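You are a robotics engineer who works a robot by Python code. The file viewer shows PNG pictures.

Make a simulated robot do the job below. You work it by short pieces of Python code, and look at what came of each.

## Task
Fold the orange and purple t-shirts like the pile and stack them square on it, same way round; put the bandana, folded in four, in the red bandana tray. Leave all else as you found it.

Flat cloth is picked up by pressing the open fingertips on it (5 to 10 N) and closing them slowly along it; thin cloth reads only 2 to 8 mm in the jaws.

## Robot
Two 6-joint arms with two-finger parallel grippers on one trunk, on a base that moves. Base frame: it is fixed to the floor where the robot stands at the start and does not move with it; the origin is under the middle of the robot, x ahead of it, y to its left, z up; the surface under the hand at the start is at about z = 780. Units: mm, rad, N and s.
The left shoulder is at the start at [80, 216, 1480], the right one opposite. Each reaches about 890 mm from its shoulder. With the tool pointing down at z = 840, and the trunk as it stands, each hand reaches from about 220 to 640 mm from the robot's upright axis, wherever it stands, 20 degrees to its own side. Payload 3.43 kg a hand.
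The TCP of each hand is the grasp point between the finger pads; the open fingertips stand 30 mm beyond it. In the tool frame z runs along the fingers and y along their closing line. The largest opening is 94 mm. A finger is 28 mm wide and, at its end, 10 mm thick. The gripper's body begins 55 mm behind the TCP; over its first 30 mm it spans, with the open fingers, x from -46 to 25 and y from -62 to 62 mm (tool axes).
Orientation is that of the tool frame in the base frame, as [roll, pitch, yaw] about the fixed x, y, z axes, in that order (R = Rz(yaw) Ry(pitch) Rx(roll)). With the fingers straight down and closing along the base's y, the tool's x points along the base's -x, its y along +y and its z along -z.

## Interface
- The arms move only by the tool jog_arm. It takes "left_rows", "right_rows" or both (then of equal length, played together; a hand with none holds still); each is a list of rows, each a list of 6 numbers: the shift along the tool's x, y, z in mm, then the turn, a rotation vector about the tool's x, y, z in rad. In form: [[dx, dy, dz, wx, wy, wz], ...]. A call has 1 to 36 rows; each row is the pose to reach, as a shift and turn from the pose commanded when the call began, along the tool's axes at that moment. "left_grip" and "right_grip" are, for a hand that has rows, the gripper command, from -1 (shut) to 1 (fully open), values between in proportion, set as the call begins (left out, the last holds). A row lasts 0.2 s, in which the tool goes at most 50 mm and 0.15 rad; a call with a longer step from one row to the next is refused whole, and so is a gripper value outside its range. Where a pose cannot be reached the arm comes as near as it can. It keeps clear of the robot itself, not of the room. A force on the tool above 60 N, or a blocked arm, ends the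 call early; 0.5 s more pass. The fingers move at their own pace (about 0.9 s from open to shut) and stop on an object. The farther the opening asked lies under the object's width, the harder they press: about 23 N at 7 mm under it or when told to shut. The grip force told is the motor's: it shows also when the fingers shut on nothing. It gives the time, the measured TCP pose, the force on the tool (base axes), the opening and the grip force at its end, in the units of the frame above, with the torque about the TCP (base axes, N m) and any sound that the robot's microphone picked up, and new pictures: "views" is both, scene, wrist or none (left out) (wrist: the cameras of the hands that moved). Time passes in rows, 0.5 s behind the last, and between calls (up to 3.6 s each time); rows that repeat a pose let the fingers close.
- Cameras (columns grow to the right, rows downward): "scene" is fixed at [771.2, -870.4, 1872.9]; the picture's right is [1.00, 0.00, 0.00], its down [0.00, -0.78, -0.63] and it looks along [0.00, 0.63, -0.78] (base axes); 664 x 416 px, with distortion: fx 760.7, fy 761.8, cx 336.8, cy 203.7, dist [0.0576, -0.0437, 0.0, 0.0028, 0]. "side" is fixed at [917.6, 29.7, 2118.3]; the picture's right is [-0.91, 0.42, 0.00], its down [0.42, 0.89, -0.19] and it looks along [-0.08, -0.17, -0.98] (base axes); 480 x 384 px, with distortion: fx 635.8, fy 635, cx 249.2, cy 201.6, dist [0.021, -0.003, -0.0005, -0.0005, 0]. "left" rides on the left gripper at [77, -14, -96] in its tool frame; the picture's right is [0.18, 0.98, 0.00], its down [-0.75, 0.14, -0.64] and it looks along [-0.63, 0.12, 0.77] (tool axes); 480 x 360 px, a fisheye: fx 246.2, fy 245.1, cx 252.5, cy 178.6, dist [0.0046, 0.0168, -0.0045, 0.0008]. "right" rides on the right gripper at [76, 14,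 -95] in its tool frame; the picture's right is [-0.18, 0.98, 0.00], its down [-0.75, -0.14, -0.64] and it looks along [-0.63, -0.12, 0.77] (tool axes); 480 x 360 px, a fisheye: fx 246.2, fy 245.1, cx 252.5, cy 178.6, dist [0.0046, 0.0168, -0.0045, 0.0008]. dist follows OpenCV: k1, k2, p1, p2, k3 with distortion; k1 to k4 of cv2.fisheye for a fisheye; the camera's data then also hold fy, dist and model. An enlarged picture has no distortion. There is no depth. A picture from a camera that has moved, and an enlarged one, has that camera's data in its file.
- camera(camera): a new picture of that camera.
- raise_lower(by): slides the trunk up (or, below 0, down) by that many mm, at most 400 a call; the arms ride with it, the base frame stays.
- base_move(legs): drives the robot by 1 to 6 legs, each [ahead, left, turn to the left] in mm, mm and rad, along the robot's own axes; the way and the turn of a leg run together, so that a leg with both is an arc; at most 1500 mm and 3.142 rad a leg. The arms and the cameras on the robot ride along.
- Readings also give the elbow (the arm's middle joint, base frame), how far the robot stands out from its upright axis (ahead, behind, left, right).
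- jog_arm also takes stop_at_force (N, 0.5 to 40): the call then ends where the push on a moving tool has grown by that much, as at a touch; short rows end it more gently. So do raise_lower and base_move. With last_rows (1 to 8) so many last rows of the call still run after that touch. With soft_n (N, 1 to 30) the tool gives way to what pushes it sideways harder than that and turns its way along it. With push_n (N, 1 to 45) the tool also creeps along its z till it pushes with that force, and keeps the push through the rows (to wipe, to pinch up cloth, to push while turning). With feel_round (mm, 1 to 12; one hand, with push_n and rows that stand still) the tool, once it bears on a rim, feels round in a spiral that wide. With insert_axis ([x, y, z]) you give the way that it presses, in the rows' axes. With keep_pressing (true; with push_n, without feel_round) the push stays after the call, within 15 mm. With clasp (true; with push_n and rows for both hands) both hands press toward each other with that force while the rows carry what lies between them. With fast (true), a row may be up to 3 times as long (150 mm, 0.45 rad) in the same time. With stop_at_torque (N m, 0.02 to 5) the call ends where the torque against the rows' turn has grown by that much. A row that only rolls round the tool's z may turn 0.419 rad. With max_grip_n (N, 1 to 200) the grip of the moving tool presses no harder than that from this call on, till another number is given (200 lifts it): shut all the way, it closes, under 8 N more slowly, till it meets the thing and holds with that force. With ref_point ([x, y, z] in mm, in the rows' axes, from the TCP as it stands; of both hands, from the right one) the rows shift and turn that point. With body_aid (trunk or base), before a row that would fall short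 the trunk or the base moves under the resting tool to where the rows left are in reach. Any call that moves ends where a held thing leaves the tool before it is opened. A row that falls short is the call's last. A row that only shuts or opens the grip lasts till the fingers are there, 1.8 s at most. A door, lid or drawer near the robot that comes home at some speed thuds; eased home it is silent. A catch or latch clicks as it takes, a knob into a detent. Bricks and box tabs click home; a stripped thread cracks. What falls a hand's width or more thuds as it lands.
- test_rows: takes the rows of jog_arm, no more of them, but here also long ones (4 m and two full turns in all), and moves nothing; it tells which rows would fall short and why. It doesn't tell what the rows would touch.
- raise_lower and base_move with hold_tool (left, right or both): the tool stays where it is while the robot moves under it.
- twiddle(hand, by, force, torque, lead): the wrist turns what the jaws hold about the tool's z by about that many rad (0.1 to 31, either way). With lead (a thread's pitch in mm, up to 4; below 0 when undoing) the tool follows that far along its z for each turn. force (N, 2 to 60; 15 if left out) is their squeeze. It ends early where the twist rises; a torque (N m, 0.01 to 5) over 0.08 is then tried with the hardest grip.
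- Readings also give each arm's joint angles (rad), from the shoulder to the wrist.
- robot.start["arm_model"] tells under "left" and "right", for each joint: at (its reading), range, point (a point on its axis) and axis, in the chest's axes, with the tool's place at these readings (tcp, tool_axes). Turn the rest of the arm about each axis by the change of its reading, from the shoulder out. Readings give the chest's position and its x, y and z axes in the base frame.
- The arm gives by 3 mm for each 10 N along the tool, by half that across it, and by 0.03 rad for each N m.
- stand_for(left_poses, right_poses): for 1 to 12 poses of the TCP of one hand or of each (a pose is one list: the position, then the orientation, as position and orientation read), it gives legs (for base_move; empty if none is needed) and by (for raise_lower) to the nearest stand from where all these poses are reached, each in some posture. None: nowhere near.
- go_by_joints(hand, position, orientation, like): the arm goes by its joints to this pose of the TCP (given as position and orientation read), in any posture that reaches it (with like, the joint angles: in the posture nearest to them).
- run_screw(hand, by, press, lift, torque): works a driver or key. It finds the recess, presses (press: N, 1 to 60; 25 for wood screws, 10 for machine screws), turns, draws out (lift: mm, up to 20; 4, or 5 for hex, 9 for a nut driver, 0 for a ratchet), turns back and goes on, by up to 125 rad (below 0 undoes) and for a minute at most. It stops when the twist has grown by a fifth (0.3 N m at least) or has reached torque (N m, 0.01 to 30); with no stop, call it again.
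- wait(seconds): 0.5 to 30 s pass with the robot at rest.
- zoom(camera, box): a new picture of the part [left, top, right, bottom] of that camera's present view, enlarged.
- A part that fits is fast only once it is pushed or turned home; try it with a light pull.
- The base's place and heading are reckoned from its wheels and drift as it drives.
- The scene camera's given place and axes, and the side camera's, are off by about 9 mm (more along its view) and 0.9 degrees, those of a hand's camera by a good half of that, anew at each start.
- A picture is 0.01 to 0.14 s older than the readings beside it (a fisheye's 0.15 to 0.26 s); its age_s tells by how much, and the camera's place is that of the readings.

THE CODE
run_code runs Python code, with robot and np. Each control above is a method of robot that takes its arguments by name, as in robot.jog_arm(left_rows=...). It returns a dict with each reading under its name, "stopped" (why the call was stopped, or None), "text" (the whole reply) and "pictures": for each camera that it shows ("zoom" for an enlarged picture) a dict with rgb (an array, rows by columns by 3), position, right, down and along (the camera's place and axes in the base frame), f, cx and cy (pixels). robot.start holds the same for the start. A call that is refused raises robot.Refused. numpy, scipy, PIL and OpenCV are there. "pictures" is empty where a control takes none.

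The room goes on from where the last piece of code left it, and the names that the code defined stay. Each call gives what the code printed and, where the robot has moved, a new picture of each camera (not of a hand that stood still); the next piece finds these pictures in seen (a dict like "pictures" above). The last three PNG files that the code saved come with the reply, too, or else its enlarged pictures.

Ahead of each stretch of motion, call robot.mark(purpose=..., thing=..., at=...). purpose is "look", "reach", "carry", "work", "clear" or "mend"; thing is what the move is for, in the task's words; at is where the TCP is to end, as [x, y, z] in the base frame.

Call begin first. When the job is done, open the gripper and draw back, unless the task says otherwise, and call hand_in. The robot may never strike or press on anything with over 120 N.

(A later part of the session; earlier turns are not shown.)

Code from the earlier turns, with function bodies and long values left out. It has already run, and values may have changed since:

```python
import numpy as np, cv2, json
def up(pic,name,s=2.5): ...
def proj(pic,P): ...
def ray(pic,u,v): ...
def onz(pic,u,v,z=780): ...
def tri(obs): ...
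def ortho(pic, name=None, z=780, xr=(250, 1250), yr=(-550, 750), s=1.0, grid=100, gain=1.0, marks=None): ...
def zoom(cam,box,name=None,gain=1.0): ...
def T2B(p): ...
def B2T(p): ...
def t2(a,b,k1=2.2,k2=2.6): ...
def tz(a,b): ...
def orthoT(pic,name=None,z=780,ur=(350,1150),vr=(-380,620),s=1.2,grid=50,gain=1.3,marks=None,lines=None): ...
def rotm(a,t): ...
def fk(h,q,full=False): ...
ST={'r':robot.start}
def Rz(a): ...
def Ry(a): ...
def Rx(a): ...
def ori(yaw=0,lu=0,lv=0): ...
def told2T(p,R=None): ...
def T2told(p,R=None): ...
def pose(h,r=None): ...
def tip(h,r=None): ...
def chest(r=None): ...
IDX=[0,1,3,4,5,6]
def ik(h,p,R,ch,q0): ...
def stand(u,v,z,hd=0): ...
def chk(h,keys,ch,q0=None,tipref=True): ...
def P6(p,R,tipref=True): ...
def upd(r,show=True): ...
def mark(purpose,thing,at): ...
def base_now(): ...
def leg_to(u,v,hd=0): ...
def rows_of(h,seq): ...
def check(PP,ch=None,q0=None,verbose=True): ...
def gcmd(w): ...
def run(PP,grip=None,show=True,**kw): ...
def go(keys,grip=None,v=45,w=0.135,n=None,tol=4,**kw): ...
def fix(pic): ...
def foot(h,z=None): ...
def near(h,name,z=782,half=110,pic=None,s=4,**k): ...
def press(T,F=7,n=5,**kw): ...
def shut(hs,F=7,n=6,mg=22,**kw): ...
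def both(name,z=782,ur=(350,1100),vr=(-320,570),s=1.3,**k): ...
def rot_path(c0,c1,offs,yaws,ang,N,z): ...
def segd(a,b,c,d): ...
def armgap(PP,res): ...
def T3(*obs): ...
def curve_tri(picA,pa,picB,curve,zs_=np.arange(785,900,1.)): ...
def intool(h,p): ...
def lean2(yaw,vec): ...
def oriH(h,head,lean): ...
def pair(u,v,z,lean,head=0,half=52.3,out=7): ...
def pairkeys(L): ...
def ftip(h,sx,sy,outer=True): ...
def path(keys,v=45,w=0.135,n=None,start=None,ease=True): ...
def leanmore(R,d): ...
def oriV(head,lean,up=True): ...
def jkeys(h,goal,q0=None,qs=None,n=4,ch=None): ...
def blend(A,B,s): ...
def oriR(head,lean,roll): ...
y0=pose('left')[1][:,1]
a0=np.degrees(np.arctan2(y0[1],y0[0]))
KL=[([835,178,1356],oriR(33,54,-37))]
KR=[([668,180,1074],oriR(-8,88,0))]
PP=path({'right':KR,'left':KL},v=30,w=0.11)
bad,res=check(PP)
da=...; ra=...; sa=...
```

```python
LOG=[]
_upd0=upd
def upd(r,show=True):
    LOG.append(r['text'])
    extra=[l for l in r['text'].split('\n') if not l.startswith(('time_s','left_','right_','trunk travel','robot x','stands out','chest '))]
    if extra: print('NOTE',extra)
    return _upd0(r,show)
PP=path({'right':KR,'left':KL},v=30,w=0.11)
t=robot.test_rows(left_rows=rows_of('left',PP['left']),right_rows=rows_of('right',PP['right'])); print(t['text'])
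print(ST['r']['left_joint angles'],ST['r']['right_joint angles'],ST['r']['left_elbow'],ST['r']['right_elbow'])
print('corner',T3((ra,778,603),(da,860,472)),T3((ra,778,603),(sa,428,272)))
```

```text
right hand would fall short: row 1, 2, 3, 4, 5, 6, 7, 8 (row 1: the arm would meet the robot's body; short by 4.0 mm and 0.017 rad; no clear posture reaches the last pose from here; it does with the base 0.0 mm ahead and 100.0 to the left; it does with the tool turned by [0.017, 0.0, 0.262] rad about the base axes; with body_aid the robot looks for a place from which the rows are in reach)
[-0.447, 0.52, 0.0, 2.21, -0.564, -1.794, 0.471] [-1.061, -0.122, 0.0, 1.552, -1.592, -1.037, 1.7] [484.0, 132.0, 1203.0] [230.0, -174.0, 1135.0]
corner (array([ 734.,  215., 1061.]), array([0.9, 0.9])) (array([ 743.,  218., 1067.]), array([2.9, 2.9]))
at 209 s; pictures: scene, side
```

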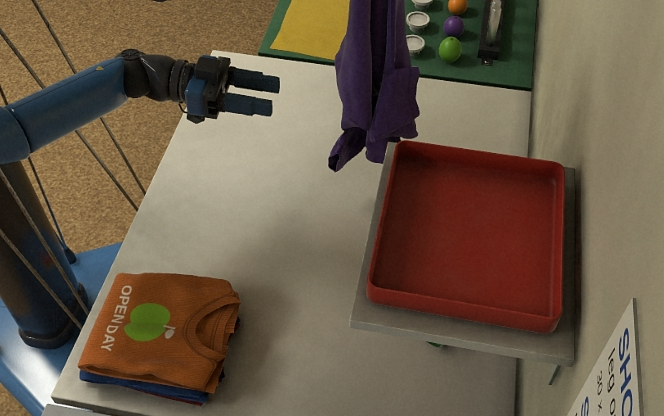

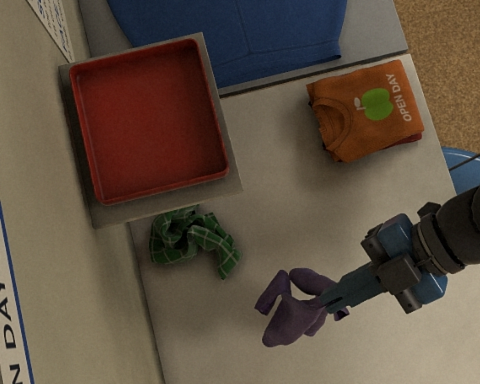

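```python
def test(PP):
    N=len(next(iter(PP.values()))); st=int(np.ceil(N/36))
    t=robot.test_rows(**{h+'_rows':rows_of(h,s[st-1::st]) for h,s in PP.items()})['text']
    ok='fall short' not in t.replace('no row would fall short','')
    print('TEST:',t[:400]); return ok
KL=[([875,175,1362],oriR(38,55,-42))]
KR=[([722,158,1084],oriR(-12,88,0))]
PP=path({'right':KR,'left':KL},v=30,w=0.11); bad,res=check(PP); print(bad,armgap(PP,res)); ok=test(PP)
if ok and bad<3 and armgap(PP,res).min()>125:
    mark('reach','purple t-shirt',KR[-1][0])
    r=run(PP); r=upd(robot.wait(seconds=1.5))
    ra=fix(zoom('right',[150,0,350,200],'a.png',1.9))
    sa=zoom('scene',[320,0,490,175],'b.png',1.8)
    da=zoom('side',[190,230,330,350],'c.png',1.8)
```

```text
right rows 9 max err 0.0 at 7 elbow zmin 1135 qmin [-1.05 -0.11  1.41 -1.59 -1.19  1.6 ] qmax [-0.98  0.12  1.54 -1.55 -1.04  1.69]
left rows 9 max err 0.0 at 1 elbow zmin 1206 qmin [-0.51  0.53  1.65 -0.89 -1.82  0.53] qmax [-0.46  0.81  2.18 -0.6  -1.77  1.38]
min wrist dist 462, tcp dist 336
1.584852943452697e-06 [167. 162. 160. 160. 162. 166. 172. 179. 184.]
TEST: right hand would fall short: row 1, 2, 3, 4, 5, 6, 7, 8, 9 (row 1: the arm would meet the robot's body; short by 6.0 mm and 0.017 rad; another posture of the arm reaches the last pose; with body_aid the robot looks for a place from which the rows are in reach)
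at 209 s; pictures: scene, side
```

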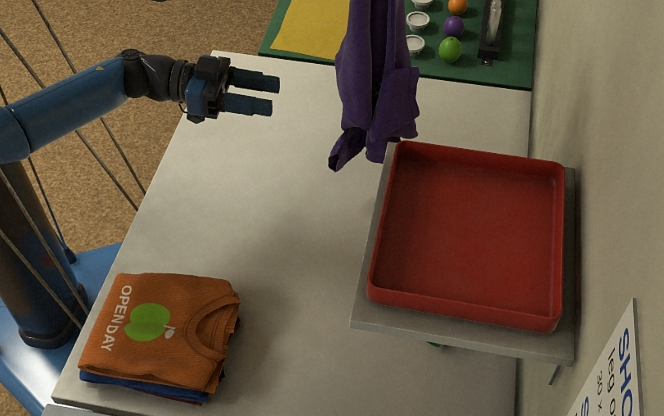

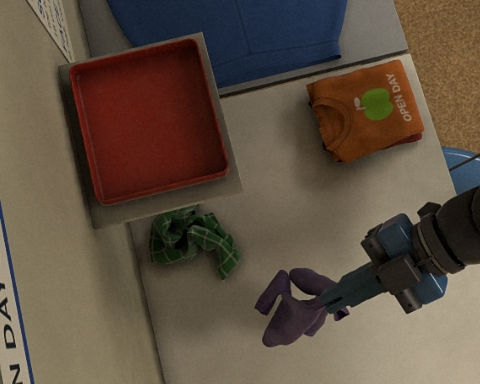

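```python
def t1(keys,v=30):
    PP=path(keys,v=v,w=0.11); N=len(next(iter(PP.values())))
    t=robot.test_rows(**{h+'_rows':rows_of(h,s) for h,s in PP.items()})['text']; print(N,t[:160])
t_=tip('right'); R_=pose('right')[1]
for d in([60,0,0],[0,40,0],[0,0,40],[0,0,-40],[0,-40,0],[60,0,40],[60,40,0]):
    print(d,end=' '); t1({'right':[(t_+d,R_)]})
print('left only',end=' '); t1({'left':KL})
print('both, right low',end=' '); t1({'left':KL,'right':[([722,158,1030],oriR(-12,88,0))]})
```

```text
[60, 0, 0] 3 every row is in reach
[0, 40, 0] 2 right hand would fall short: row 1, 2 (row 1: the arm would meet the robot's body; short by 20.0 mm and 0.0 rad; no clear posture reaches the last pose from her
[0, 0, 40] 2 every row is in reach
[0, 0, -40] 2 right hand would fall short: row 1, 2 (row 1: the arm would meet the robot's body; short by 19.0 mm and 0.0 rad; the last pose is in reach with the trunk moved 
[0, -40, 0] 2 every row is in reach
[60, 0, 40] 3 every row is in reach
[60, 40, 0] 3 every row is in reach
left only 9 every row is in reach
both, right low 9 right hand would fall short: row 1, 2, 6, 7, 8, 9 (row 1: the arm would meet the robot's body; short by 5.0 mm and 0.017 rad; another posture of the arm reaches
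at 209 s; pictures: scene, side
```

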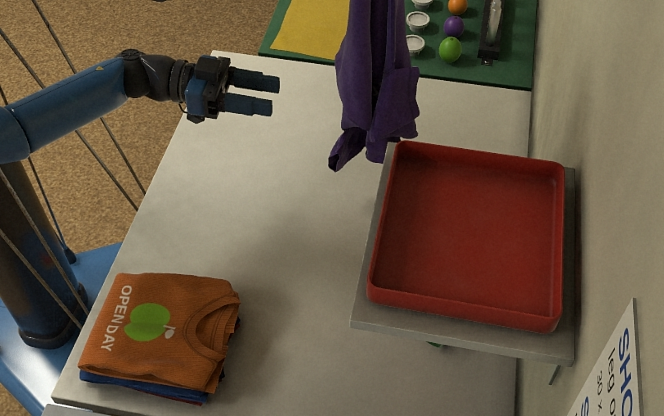

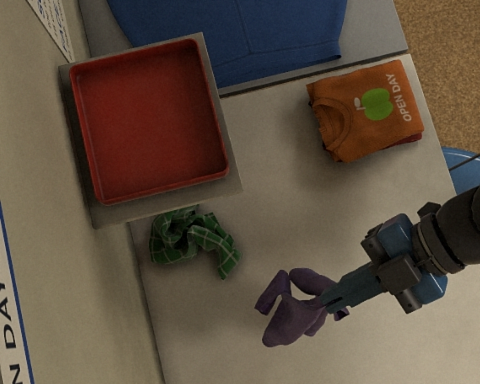

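```python
KL=[([850,183,1358],blend(pose('left')[1],oriR(38,55,-42),0.55)),([878,170,1362],oriR(38,55,-42))]
KR=[([692,143,1066],oriR(0,88,0)),([722,146,1086],oriR(-10,88,0))]
PP=path({'right':KR,'left':KL},v=30,w=0.11); bad,res=check(PP); print(bad,armgap(PP,res)); ok=test(PP)
if ok and bad<3 and armgap(PP,res).min()>125:
    mark('reach','purple t-shirt',KR[-1][0])
    r=run(PP); r=upd(robot.wait(seconds=1.5))
    ra=fix(zoom('right',[150,0,350,200],'a.png',1.9))
    sa=zoom('scene',[320,0,490,175],'b.png',1.8)
    da=zoom('side',[190,230,330,350],'c.png',1.8)
```

```text
right rows 9 max err 0.0 at 7 elbow zmin 1135 qmin [-1.04 -0.12  1.48 -1.6  -1.13  1.58] qmax [-0.95  0.06  1.58 -1.54 -0.96  1.69]
left rows 9 max err 0.0 at 7 elbow zmin 1207 qmin [-0.52  0.54  1.62 -0.9  -1.81  0.53] qmax [-0.45  0.82  2.17 -0.59 -1.76  1.4 ]
min wrist dist 464, tcp dist 336
3.982068254878767e-06 [170. 170. 169. 170. 170. 172. 175. 181. 186.]
TEST: every row is in reach
NOTE ["left joints allow a turn about the tool's z of: [4.363, -1.571]", "right joints allow a turn about the tool's z of: [1.396, -4.538]"]
t=211.3 stop=None
 left tip [ 879.1  170.1 1362.3] z-axis [ 0.64  0.5  -0.58] y-axis [-0.76  0.34 -0.55] F [ 0.1 -3.5  2.1] w 2.9 gf 23.4
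 right tip [ 722.7  146.6 1085.7] z-axis [ 0.98 -0.18 -0.04] y-axis [ 0.18  0.98 -0.  ] F [-0.2  0.1  1.9] w 44.3 gf 0.0
t=213.0 stop=None
 left tip [ 878.7  169.9 1362.3] z-axis [ 0.64  0.5  -0.58] y-axis [-0.76  0.34 -0.55] F [-0.3 -3.5  1.9] w 2.9 gf 23.2
 right tip [ 722.4  146.4 1085.7] z-axis [ 0.98 -0.18 -0.04] y-axis [ 0.18  0.98 -0.  ] F [0.4 1.  1.7] w 44.3 gf 0.0
at 215 s; pictures: scene, right, left, side, a.png, b.png, c.png
```

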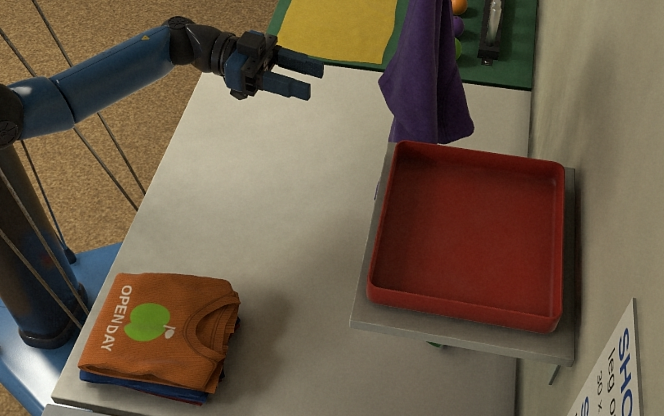

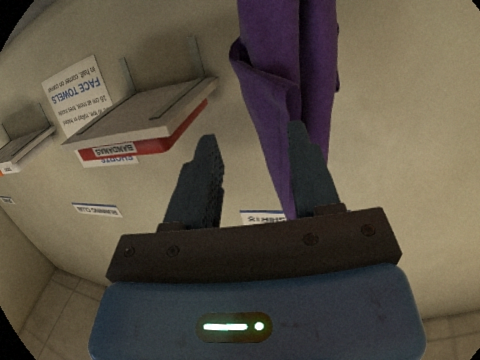

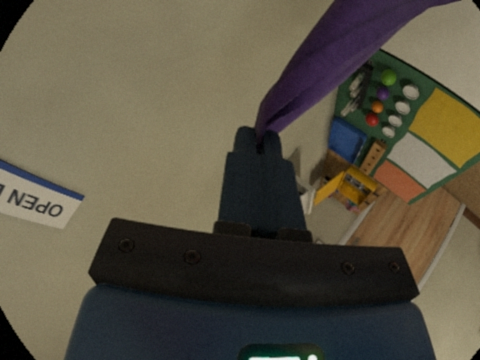

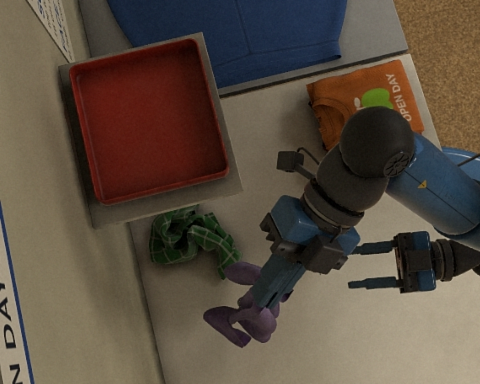

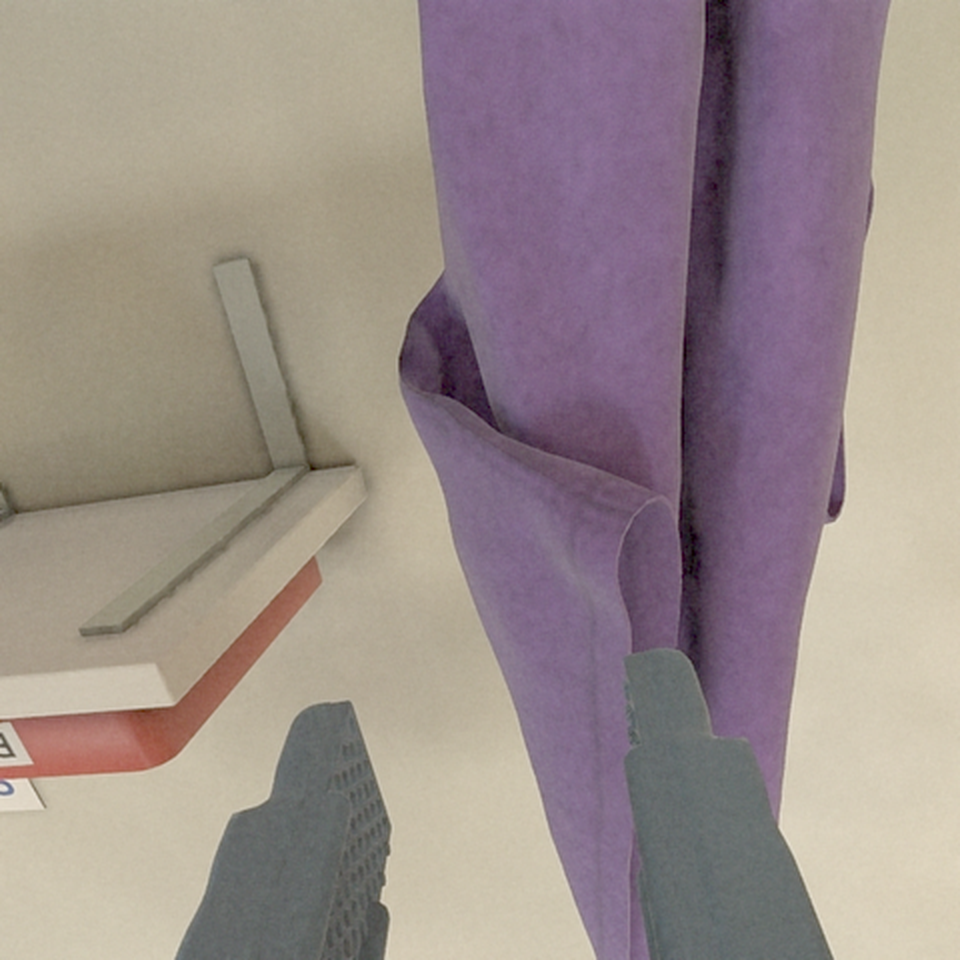

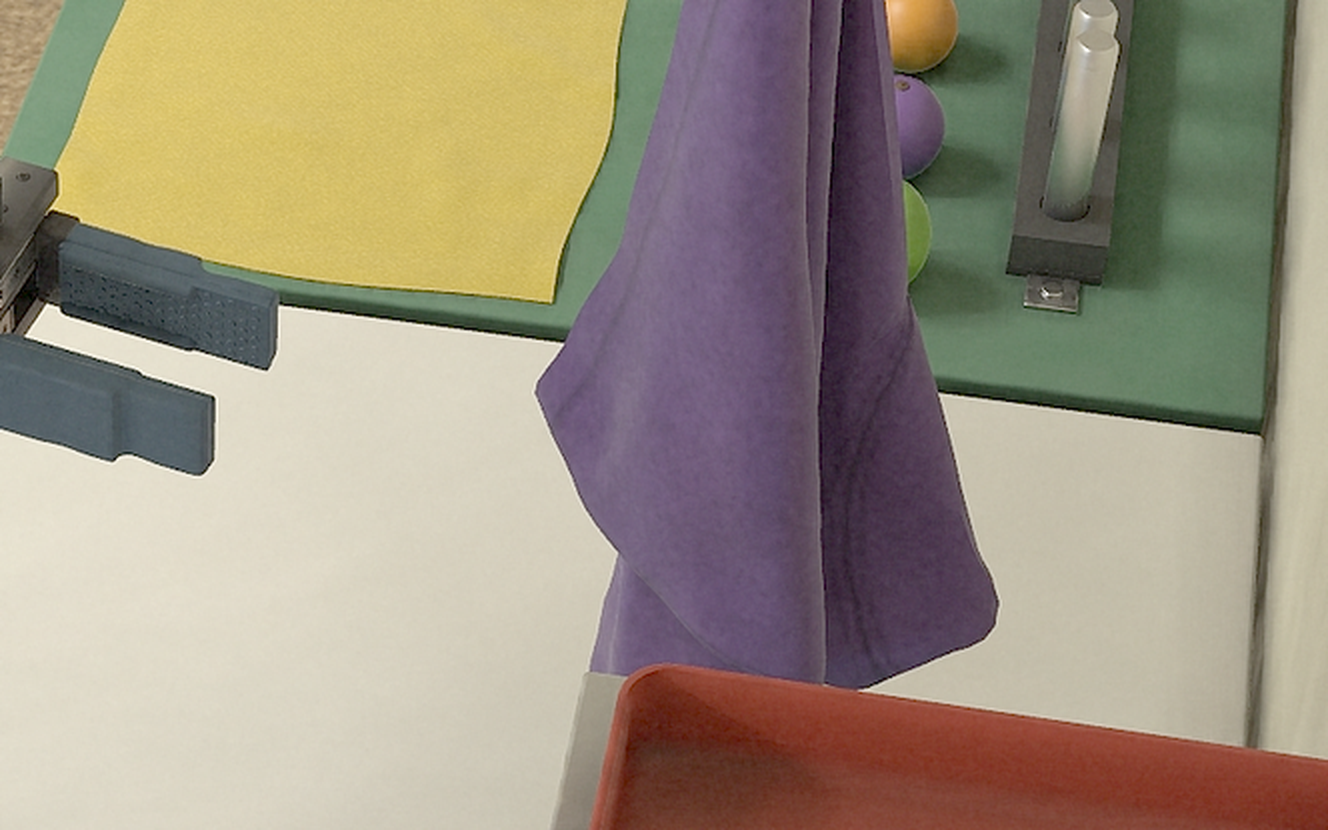

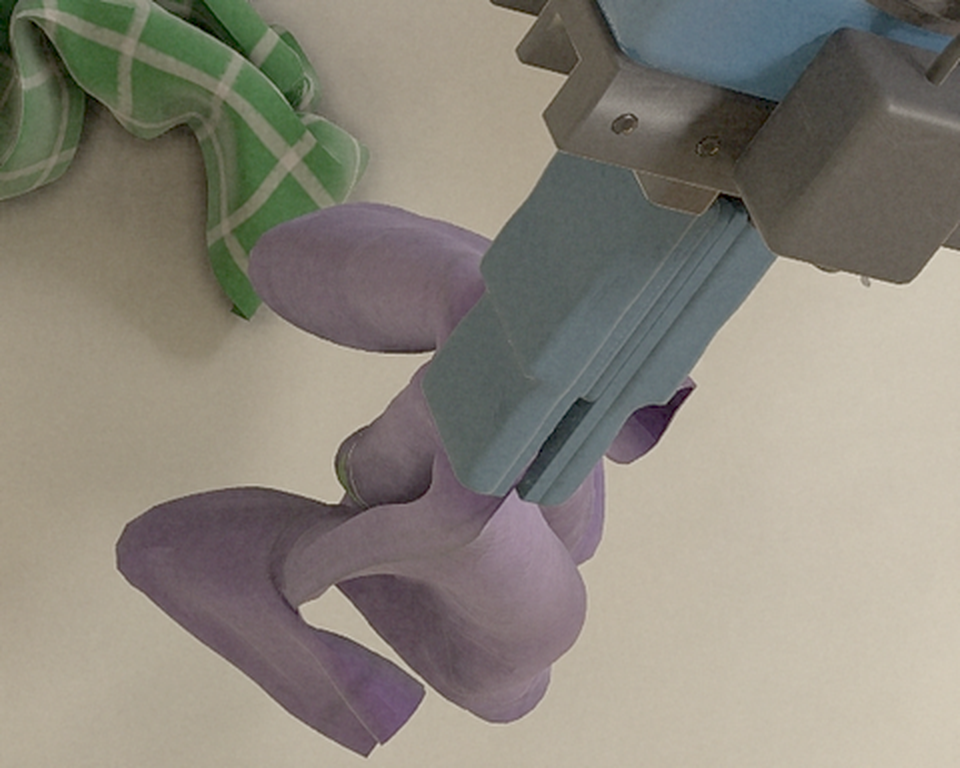

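```python
outer=[(655,497),(635,515),(620,550),(622,600),(632,650)]; inner=[(655,497),(672,512),(681,550),(680,610),(678,650)]
zs=np.arange(1000,1200,1.)
print('outer scene',curve_tri(sa,(537,390),ra,outer,zs),'outer side',curve_tri(da,(692,382),ra,outer,zs),T3((sa,537,390),(da,692,382)))
print('inner side',curve_tri(da,(618,462),ra,inner,zs), curve_tri(da,(655,445),ra,outer+inner,zs))
bot=[(655,497),(600,472),(520,440),(440,395),(405,385)]
for p in[(565,460),(590,520),(640,580)]: print(p,curve_tri(sa,p,ra,bot,np.arange(900,1200,1.)))
for px in[(655,497),(620,560),(681,560)]:
    o=B2T(ra['position']); d=B2T(onz(ra,px[0]/2,px[1]/2,1100))-o
    print(px,[(o+d*(U-o[0])/d[0]).round() for U in(810,825,840)])
for sy in(-1,1): print(sy,(proj(ra,T2B(ftip('right',1,sy,False)))*2).round(), 'scene',(proj(sa,T2B(ftip('right',1,sy,False)))*2).round(),(proj(sa,T2B(ftip('right',-1,sy,False)))*2).round())
```

```text
outer scene (array([ 819.,  160., 1081.]), np.float64(11.3)) outer side (array([ 816.,  156., 1104.]), np.float64(5.4)) (array([ 817.,  156., 1085.]), array([2.7, 2.7]))
inner side (array([ 840.,  171., 1126.]), np.float64(0.2)) (array([ 827.,  168., 1084.]), np.float64(0.5))
(565, 460) (array([ 832.,  141., 1070.]), np.float64(0.2))
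(590, 520) (array([ 843.,  123., 1062.]), np.float64(0.7))
(640, 580) (array([ 861.,  104., 1057.]), np.float64(0.9))
(655, 497) [array([ 810.,  169., 1079.]), array([ 825.,  168., 1083.]), array([ 840.,  167., 1088.])]
(620, 560) [array([ 810.,  160., 1092.]), array([ 825.,  158., 1097.]), array([ 840.,  157., 1103.])]
(681, 560) [array([ 810.,  174., 1094.]), array([ 825.,  173., 1099.]), array([ 840.,  173., 1105.])]
-1 [332. 679.] scene [208. 447.] [209. 382.]
1 [620. 630.] scene [258. 361.] [260. 295.]
at 215 s; pictures: none, as the robot has not moved
```

```python
R=oriR(-27,76,0); g=np.array([847,150,1085.])
KR=[(g-52*R[:,2]+[0,2,0],oriR(-24,78,0)),(g,R)]
PP=path({'right':KR},v=[28,16]); PPc={'right':PP['right'],'left':[pose('left')]*len(PP['right'])}
bad,res=check(PPc); print(bad,armgap(PPc,res)); ok=test(PP)
if ok and bad<3:
    mark('reach','purple t-shirt',g)
    r=run(PP,grip={'right':42})
    ra=fix(zoom('right',[160,20,350,200],'a.png',1.9)); sa=zoom('scene',[330,10,460,130],'b.png',1.8);  da=zoom('side',[230,240,330,330],'c.png',1.8)
```

```text
right rows 8 max err 0.0 at 0 elbow zmin 1144 qmin [-0.95  0.13  0.97 -1.5  -1.31  1.51] qmax [-0.79  0.53  1.43 -1.34 -1.17  1.57]
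left rows 8 max err 0.0 at 0 elbow zmin 1279 qmin [-0.52  0.82  1.62 -0.9  -1.81  1.4 ] qmax [-0.52  0.82  1.62 -0.9  -1.81  1.4 ]
min wrist dist 418, tcp dist 285
6.058681505322217e-06 [174. 154. 133. 116. 109. 105. 106. 109.]
TEST: every row is in reach
NOTE ["right joints allow a turn about the tool's z of: [1.396, -4.538]"]
t=217.4 stop=None
 left tip [ 878.3  169.9 1362.3] z-axis [ 0.64  0.5  -0.58] y-axis [-0.76  0.34 -0.55] F [ 0.1 -2.9  2.8] w 2.9 gf 22.9
 right tip [ 846.5  149.4 1085.4] z-axis [ 0.87 -0.44 -0.24] y-axis [0.45 0.89 0.  ] F [0.9 1.7 1.4] w 41.4 gf 0.2
at 218 s; pictures: scene, right, side, a.png, b.png, c.png
```

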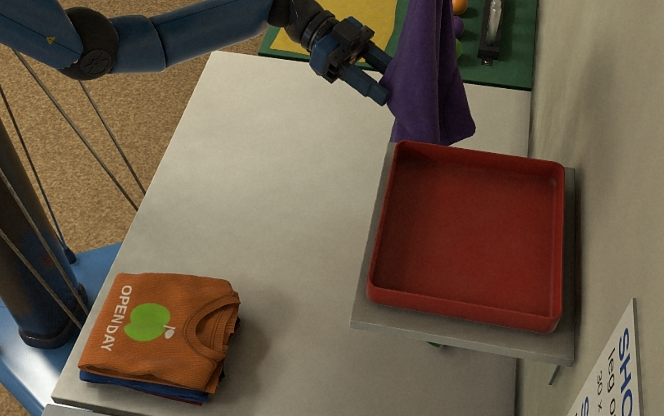

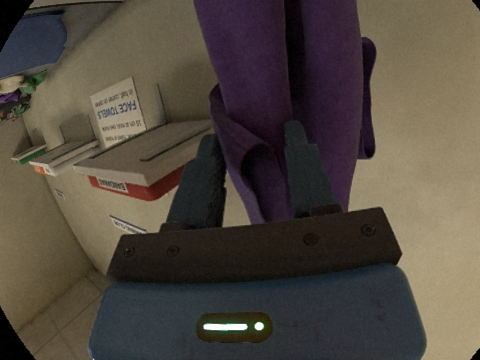

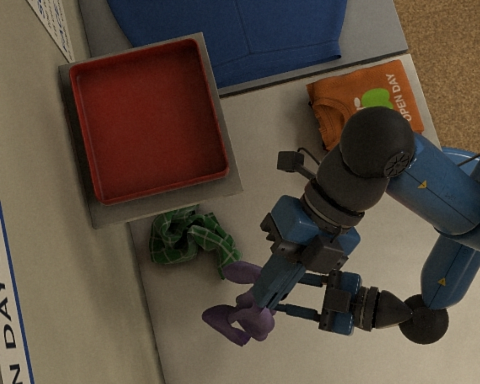

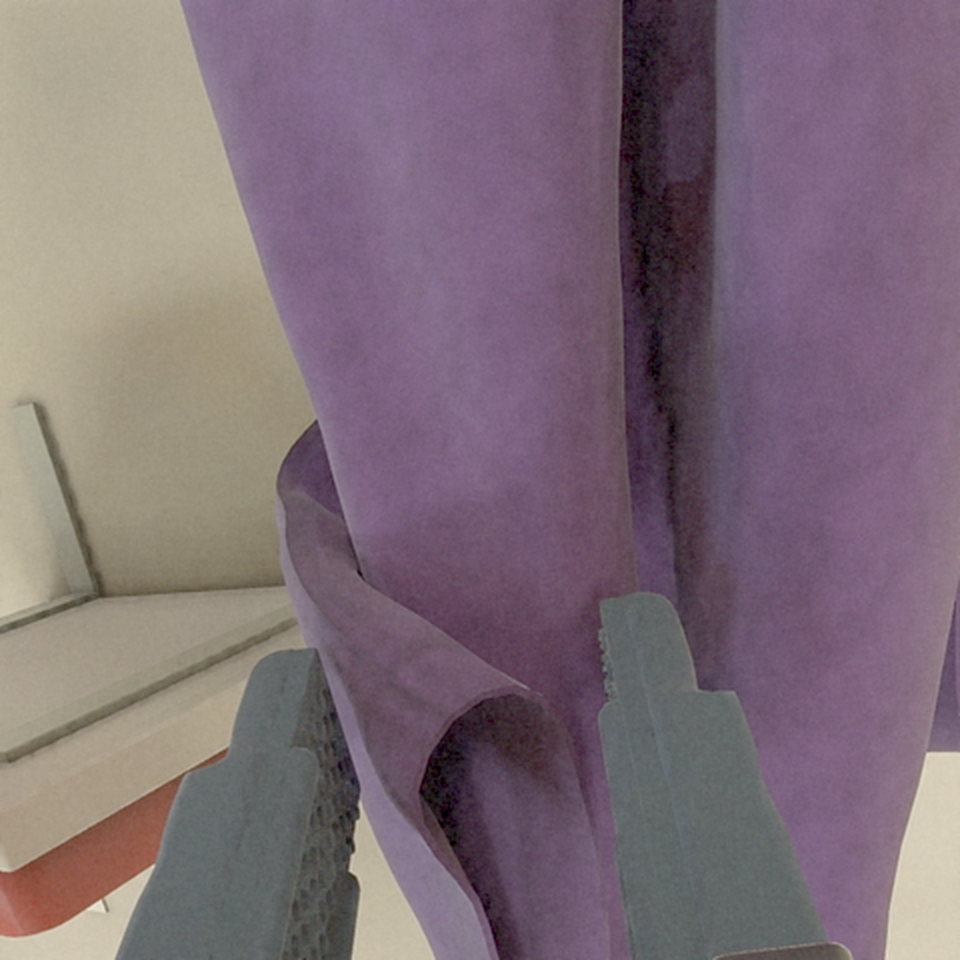

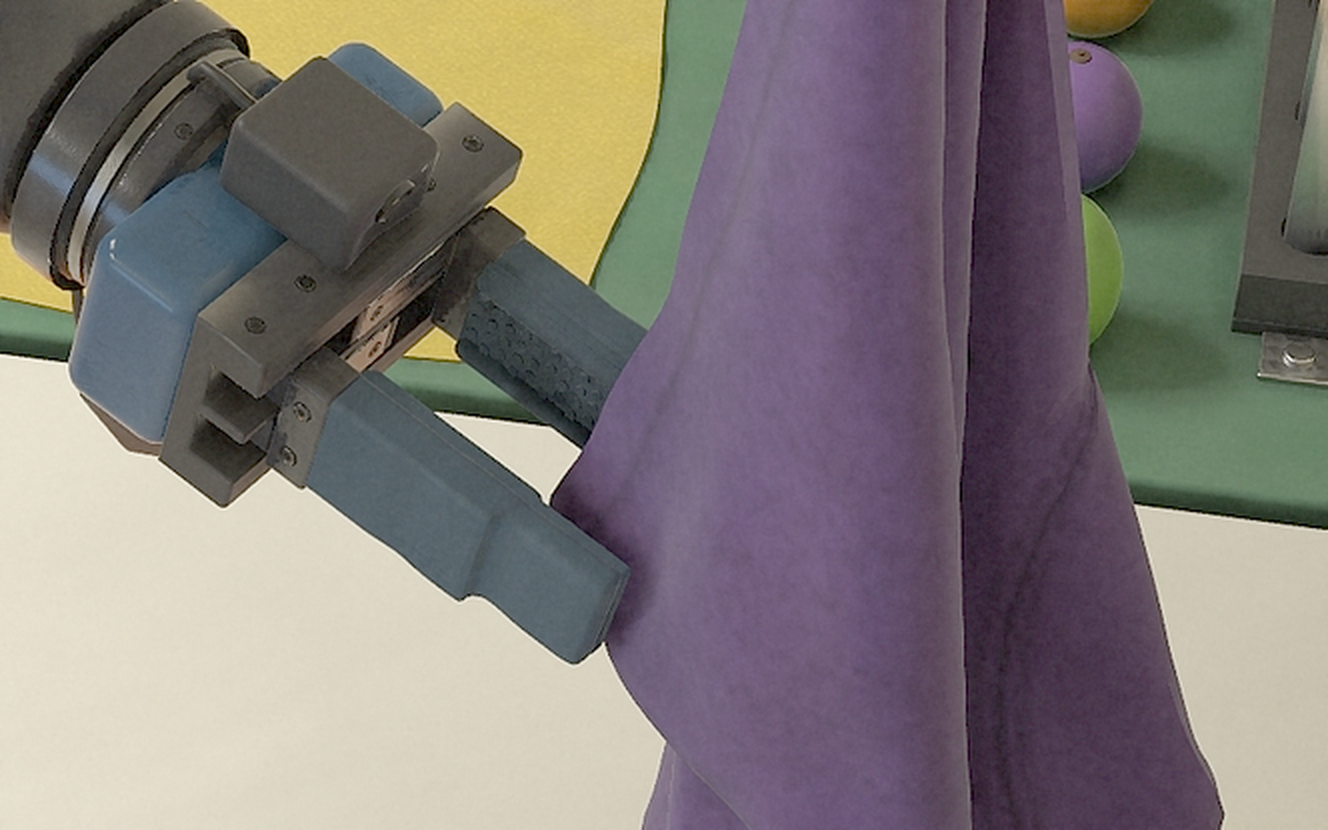

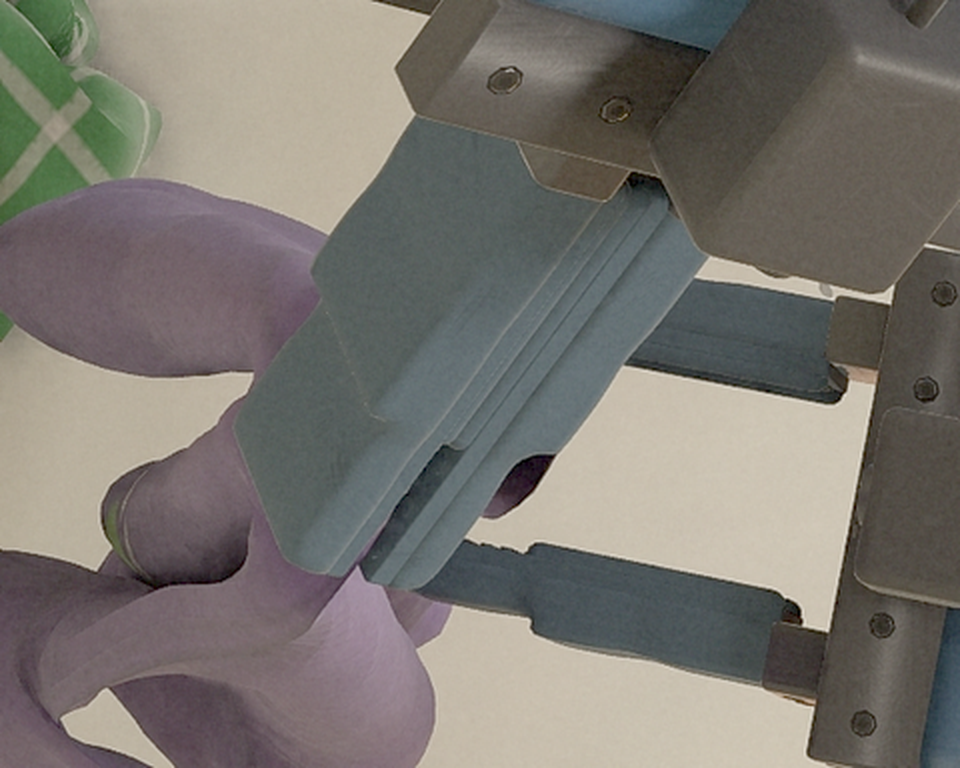

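```python
r=upd(robot.jog_arm(right_rows=[[0,0,1,0,0,0]]*4,right_grip=-1))
ra=fix(zoom('right',[160,20,350,200],'a.png',1.9)); sa=zoom('scene',[330,10,460,130],'b.png',1.8)
```

```text
NOTE ["right joints allow a turn about the tool's z of: [1.396, -4.538]"]
t=219.3 stop=None
 left tip [ 878.4  170.  1362.2] z-axis [ 0.64  0.5  -0.58] y-axis [-0.76  0.34 -0.55] F [ 0.2 -3.1  2.7] w 2.9 gf 23.0
 right tip [ 847.6  149.4 1085.4] z-axis [ 0.86 -0.44 -0.25] y-axis [0.45 0.89 0.  ] F [-0.7 -0.2  2.5] w 4.0 gf 7.3
at 221 s; pictures: scene, right, side, a.png, b.png
```

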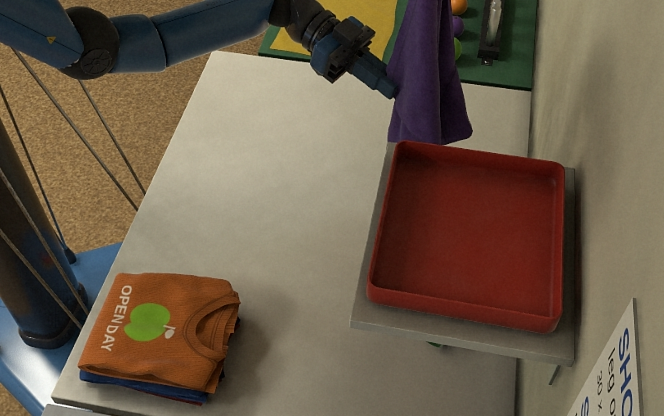

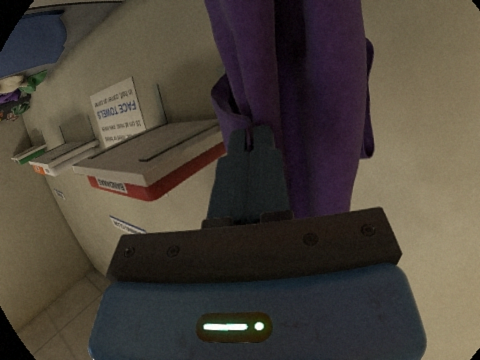

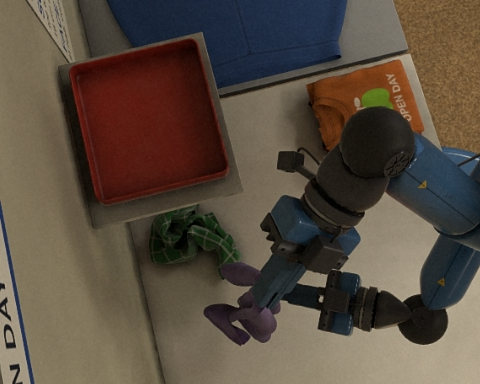

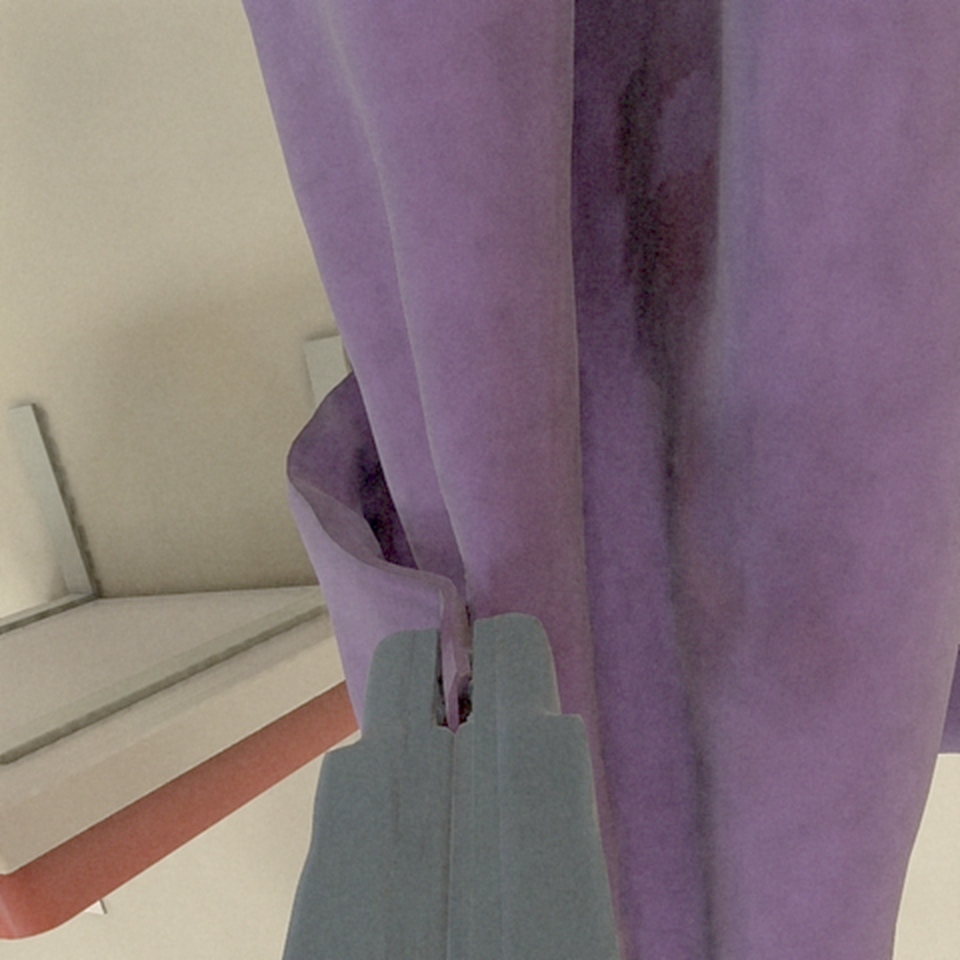

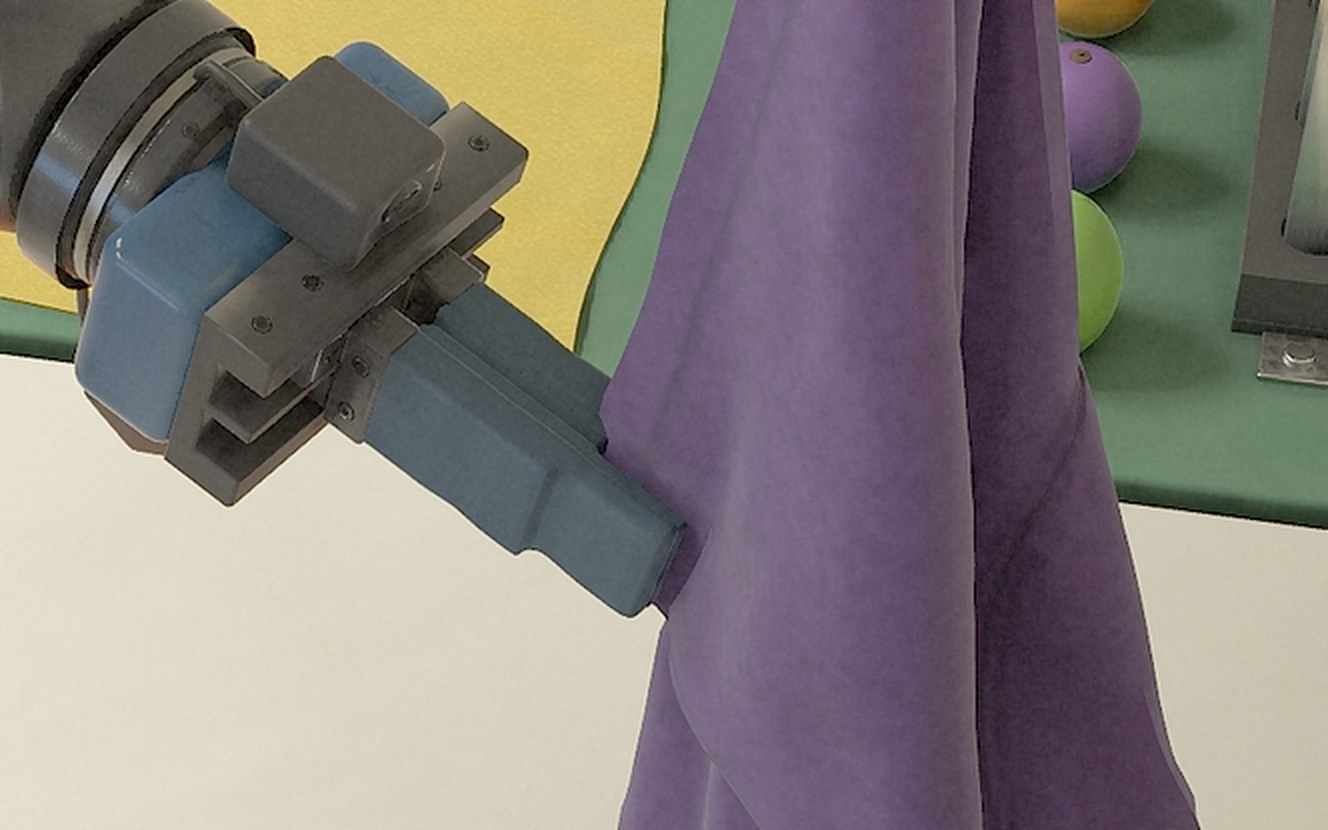

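```python
def laykeys(uc=667,half=150):
    S=[(495,1235),(400,1165),(270,1040),(140,905),(35,800)]
    LL=[(-22,52),(-22,45),(-22,32),(-20,14),(-18,0)]
    LR=[(-5,-62),(-5,-55),(-5,-40),(-5,-25),(-5,-15)]
    return {'left':[([uc+half,v,z],ori(0,*l)) for (v,z),l in zip(S,LL)],'right':[([uc-half,v,z],ori(0,*l)) for (v,z),l in zip(S,LR)]}
K=laykeys()
for st in[(195,240,1350),(195,200,1390)]:
    ch=stand(*st); print(st)
    chk('left',K['left'],ch,q0=[0.3,0.3,0,2,0.8,-1.5,0]); chk('right',K['right'],ch,q0=[-0.6,0,0,2.3,0.5,-1.6,0])
```

```text
(195, 240, 1350)
left [ 807.  518. 1252.] err 9.0 [ 0.44  0.81  1.67  1.22 -2.01  0.42] elb [ 536.  580. 1128.] wr [ 737.  676. 1358.]
left [ 807.  421. 1184.] err 0.0 [ 0.23  0.66  1.82  0.95 -1.98  0.41] elb [ 520.  512. 1087.] wr [ 738.  562. 1316.]
left [ 806.  286. 1063.] err 0.0 [-0.14  0.47  1.81  0.49 -1.76  0.36] elb [ 471.  428. 1044.] wr [ 734.  391. 1223.]
left [807. 147. 932.] err 0.0 [-0.51  0.54  1.34  0.04 -1.46  0.52] elb [ 464.  349. 1058.] wr [ 737.  196. 1119.]
left [808.  35. 829.] err 20.8 [-0.73  0.98  0.22 -0.25 -0.91  0.84] elb [ 515.  242. 1179.] wr [ 726.   55. 1029.]
right [ 515.  469. 1249.] err 0.0 [-0.86  0.52  2.3   0.56 -1.79  1.3 ] elb [ 413.  186. 1054.] wr [ 500.  288. 1345.]
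right [ 515.  375. 1182.] err 0.0 [-0.68  0.3   2.48  0.67 -1.91  1.21] elb [ 386.  115. 1015.] wr [ 500.  208. 1299.]
right [ 515.  251. 1063.] err 0.0 [-0.4  -0.04  2.54  0.66 -2.    0.84] elb [296.  33. 987.] wr [ 498.  119. 1219.]
right [514. 127. 932.] err 0.0 [-0.07 -0.3   2.38  0.46 -1.92  0.27] elb [203.  19. 993.] wr [ 497.   41. 1117.]
right [514.  27. 829.] err 0.0 [ 0.22 -0.35  2.13  0.28 -1.74 -0.17] elb [186.  44. 997.] wr [ 497.  -26. 1026.]
(195, 200, 1390)
left [ 807.  518. 1252.] err 8.7 [ 0.51  0.78  1.59  1.21 -2.01  0.27] elb [ 520.  553. 1158.] wr [ 737.  675. 1358.]
left [ 807.  421. 1184.] err 0.0 [ 0.31  0.61  1.76  0.96 -1.96  0.27] elb [ 501.  487. 1114.] wr [ 738.  562. 1316.]
left [ 806.  286. 1063.] err 0.0 [-0.05  0.41  1.77  0.53 -1.7   0.25] elb [ 452.  406. 1072.] wr [ 734.  391. 1223.]
left [807. 147. 932.] err 0.0 [-0.44  0.46  1.34  0.07 -1.38  0.45] elb [ 451.  332. 1082.] wr [ 737.  196. 1119.]
left [808.  35. 829.] err 18.8 [-0.68  0.91  0.22 -0.25 -0.84  0.81] elb [ 516.  222. 1198.] wr [ 727.   51. 1029.]
right [ 515.  469. 1249.] err 0.0 [-0.93  0.46  2.18  0.49 -1.63  1.24] elb [ 391.  141. 1082.] wr [ 500.  288. 1345.]
right [ 515.  375. 1182.] err 0.0 [-0.78  0.24  2.36  0.56 -1.73  1.14] elb [ 360.   70. 1046.] wr [ 500.  208. 1299.]
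right [ 515.  251. 1063.] err 0.0 [-0.54 -0.08  2.42  0.55 -1.81  0.82] elb [ 280.  -12. 1026.] wr [ 498.  119. 1219.]
right [514. 127. 932.] err 0.0 [-0.25 -0.32  2.27  0.4  -1.73  0.36] elb [ 198.  -35. 1035.] wr [ 497.   41. 1117.]
right [514.  27. 829.] err 0.0 [ 0.05 -0.37  2.02  0.27 -1.57 -0.04] elb [ 178.  -11. 1039.] wr [ 497.  -26. 1026.]
at 221 s; pictures: none, as the robot has not moved
```

```python
RL3=ori(0,-22,54); RR3=ori(0,-8,-64)
RLc=pose('left')[1]; RRc=pose('right')[1]
KL=[([868,255,1368],blend(RLc,RL3,0.5)),([835,315,1380],blend(RLc,RL3,0.88)),([800,335,1394],RL3)]
KR=[([765,150,1125],blend(RRc,RR3,0.3)),([605,225,1235],blend(RRc,RR3,0.72)),([512,312,1392],RR3)]
PP=path({'right':KR,'left':KL},v=36,w=0.13); bad,res=check(PP); print(bad,armgap(PP,res)); ok=test(PP)
print([round(np.linalg.norm(a[0]+30*a[1][:,2]-b[0]-30*b[1][:,2])) for a,b in zip(PP['left'],PP['right'])])
print('left elbow',res['left'][2][::3].round())
```

```text
right rows 19 max err 0.0 at 15 elbow zmin 1141 qmin [-0.81  0.08  1.05 -1.29 -1.82  0.88] qmax [-0.73  0.49  2.46  0.59 -1.2   1.52]
left rows 19 max err 7.9 at 18 elbow zmin 1239 qmin [-0.49  0.68  1.7  -0.82 -2.01  0.48] qmax [ 0.44  0.8   2.05  1.28 -1.79  1.33]
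min wrist dist 317, tcp dist 285
7.909157573762116 [106. 102.  98.  97. 101. 123. 162. 204. 230. 241. 240. 239. 238. 237.
 237. 238. 241. 246. 248.]
TEST: left hand would fall short: row 18, 19 (row 18: joint 5 at its end (1 is at the shoulder); short by 9.0 mm and 0.017 rad; no clear posture reaches the last pose from here; it does with the base 0.0 mm ahead and 100.0 to the left; it does with the tool turned by [-0.244, 0.0, -0.087] rad about the base axes; with body_aid the robot looks for a place from which the rows are in reach)
right hand woul
[280, 281, 281, 281, 281, 282, 284, 286, 286, 286, 286, 287, 287, 285, 285, 285, 285, 287, 289]
left elbow [[ 523.  178. 1270.]
 [ 523.  238. 1245.]
 [ 528.  309. 1239.]
 [ 531.  369. 1249.]
 [ 535.  406. 1264.]
 [ 536.  425. 1274.]
 [ 530.  431. 1271.]]
at 221 s; pictures: scene, side
```

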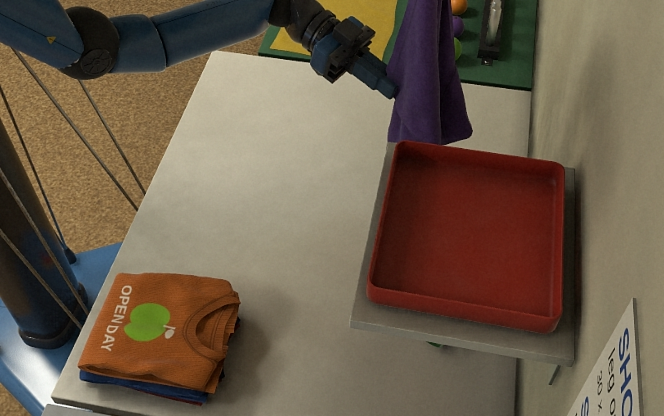

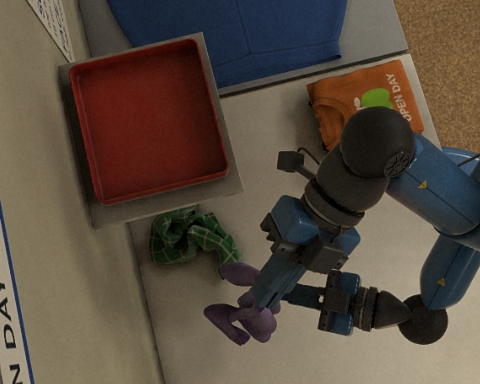

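```python
RL3=ori(0,-36,52); RR3=ori(0,-8,-64)
KL=[([878,190,1372],blend(RLc,RL3,0.16)),([862,250,1376],blend(RLc,RL3,0.55)),([835,305,1382],blend(RLc,RL3,0.88)),([802,325,1390],RL3)]
KR=[([815,125,1102],blend(RRc,RR3,0.32)),([725,150,1150],blend(RRc,RR3,0.6)),([600,215,1250],blend(RRc,RR3,0.85)),([514,295,1388],RR3)]
PP=path({'right':KR,'left':KL},v=36,w=0.13); bad,res=check(PP); print(bad,armgap(PP,res)); ok=test(PP)
print([round(np.linalg.norm(a[0]+30*a[1][:,2]-b[0]-30*b[1][:,2])) for a,b in zip(PP['left'],PP['right'])])
print('left elbow',res['left'][2][::3].round())
if ok and bad<3:
    mark('work','purple t-shirt',KR[-1][0])
    r=run(PP); r=upd(robot.wait(seconds=0.5))
```

```text
right rows 20 max err 0.0 at 18 elbow zmin 1141 qmin [-0.77  0.08  1.12 -1.25 -1.84  0.69] qmax [-0.47  0.46  2.48  0.63 -1.09  1.48]
left rows 20 max err 0.0 at 13 elbow zmin 1225 qmin [-0.52  0.62  1.63 -0.88 -1.88  0.41] qmax [ 0.43  0.82  2.12  1.18 -1.75  1.39]
min wrist dist 276, tcp dist 283
4.4893534474987284e-05 [113. 111. 108. 110. 116. 133. 160. 193. 222. 243. 250. 254. 256. 255.
 253. 251. 251. 252. 253. 253.]
TEST: every row is in reach
[281, 283, 284, 285, 285, 284, 283, 283, 283, 283, 282, 283, 284, 284, 284, 284, 284, 286, 288, 290]
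left elbow [[ 525.  168. 1278.]
 [ 522.  187. 1264.]
 [ 517.  237. 1239.]
 [ 513.  308. 1225.]
 [ 511.  371. 1230.]
 [ 511.  402. 1238.]
 [ 508.  417. 1242.]]
NOTE ["left joints allow a turn about the tool's z of: [3.316, -2.443]", "right joints allow a turn about the tool's z of: [1.571, -4.189]"]
t=225.1 stop=None
 left tip [ 802.   324.6 1389.9] z-axis [ 0.51 -0.73 -0.46] y-axis [ 0.25  0.63 -0.73] F [ 1.4 -1.3 -0.9] w 2.9 gf 22.9
 right tip [ 514.1  296.5 1387.8] z-axis [ 0.11  0.89 -0.43] y-axis [-0.07  0.44  0.89] F [ 3.  -0.3 -0.3] w 3.6 gf 6.6
t=225.9 stop=None
 left tip [ 802.4  325.1 1389.6] z-axis [ 0.51 -0.73 -0.45] y-axis [ 0.26  0.63 -0.73] F [ 1.  -0.8 -1.1] w 2.9 gf 23.9
 right tip [ 514.4  296.4 1387.3] z-axis [ 0.11  0.89 -0.43] y-axis [-0.07  0.44  0.89] F [ 3.2 -0.  -0.2] w 3.6 gf 6.8
at 226 s; pictures: scene, right, left, side
```

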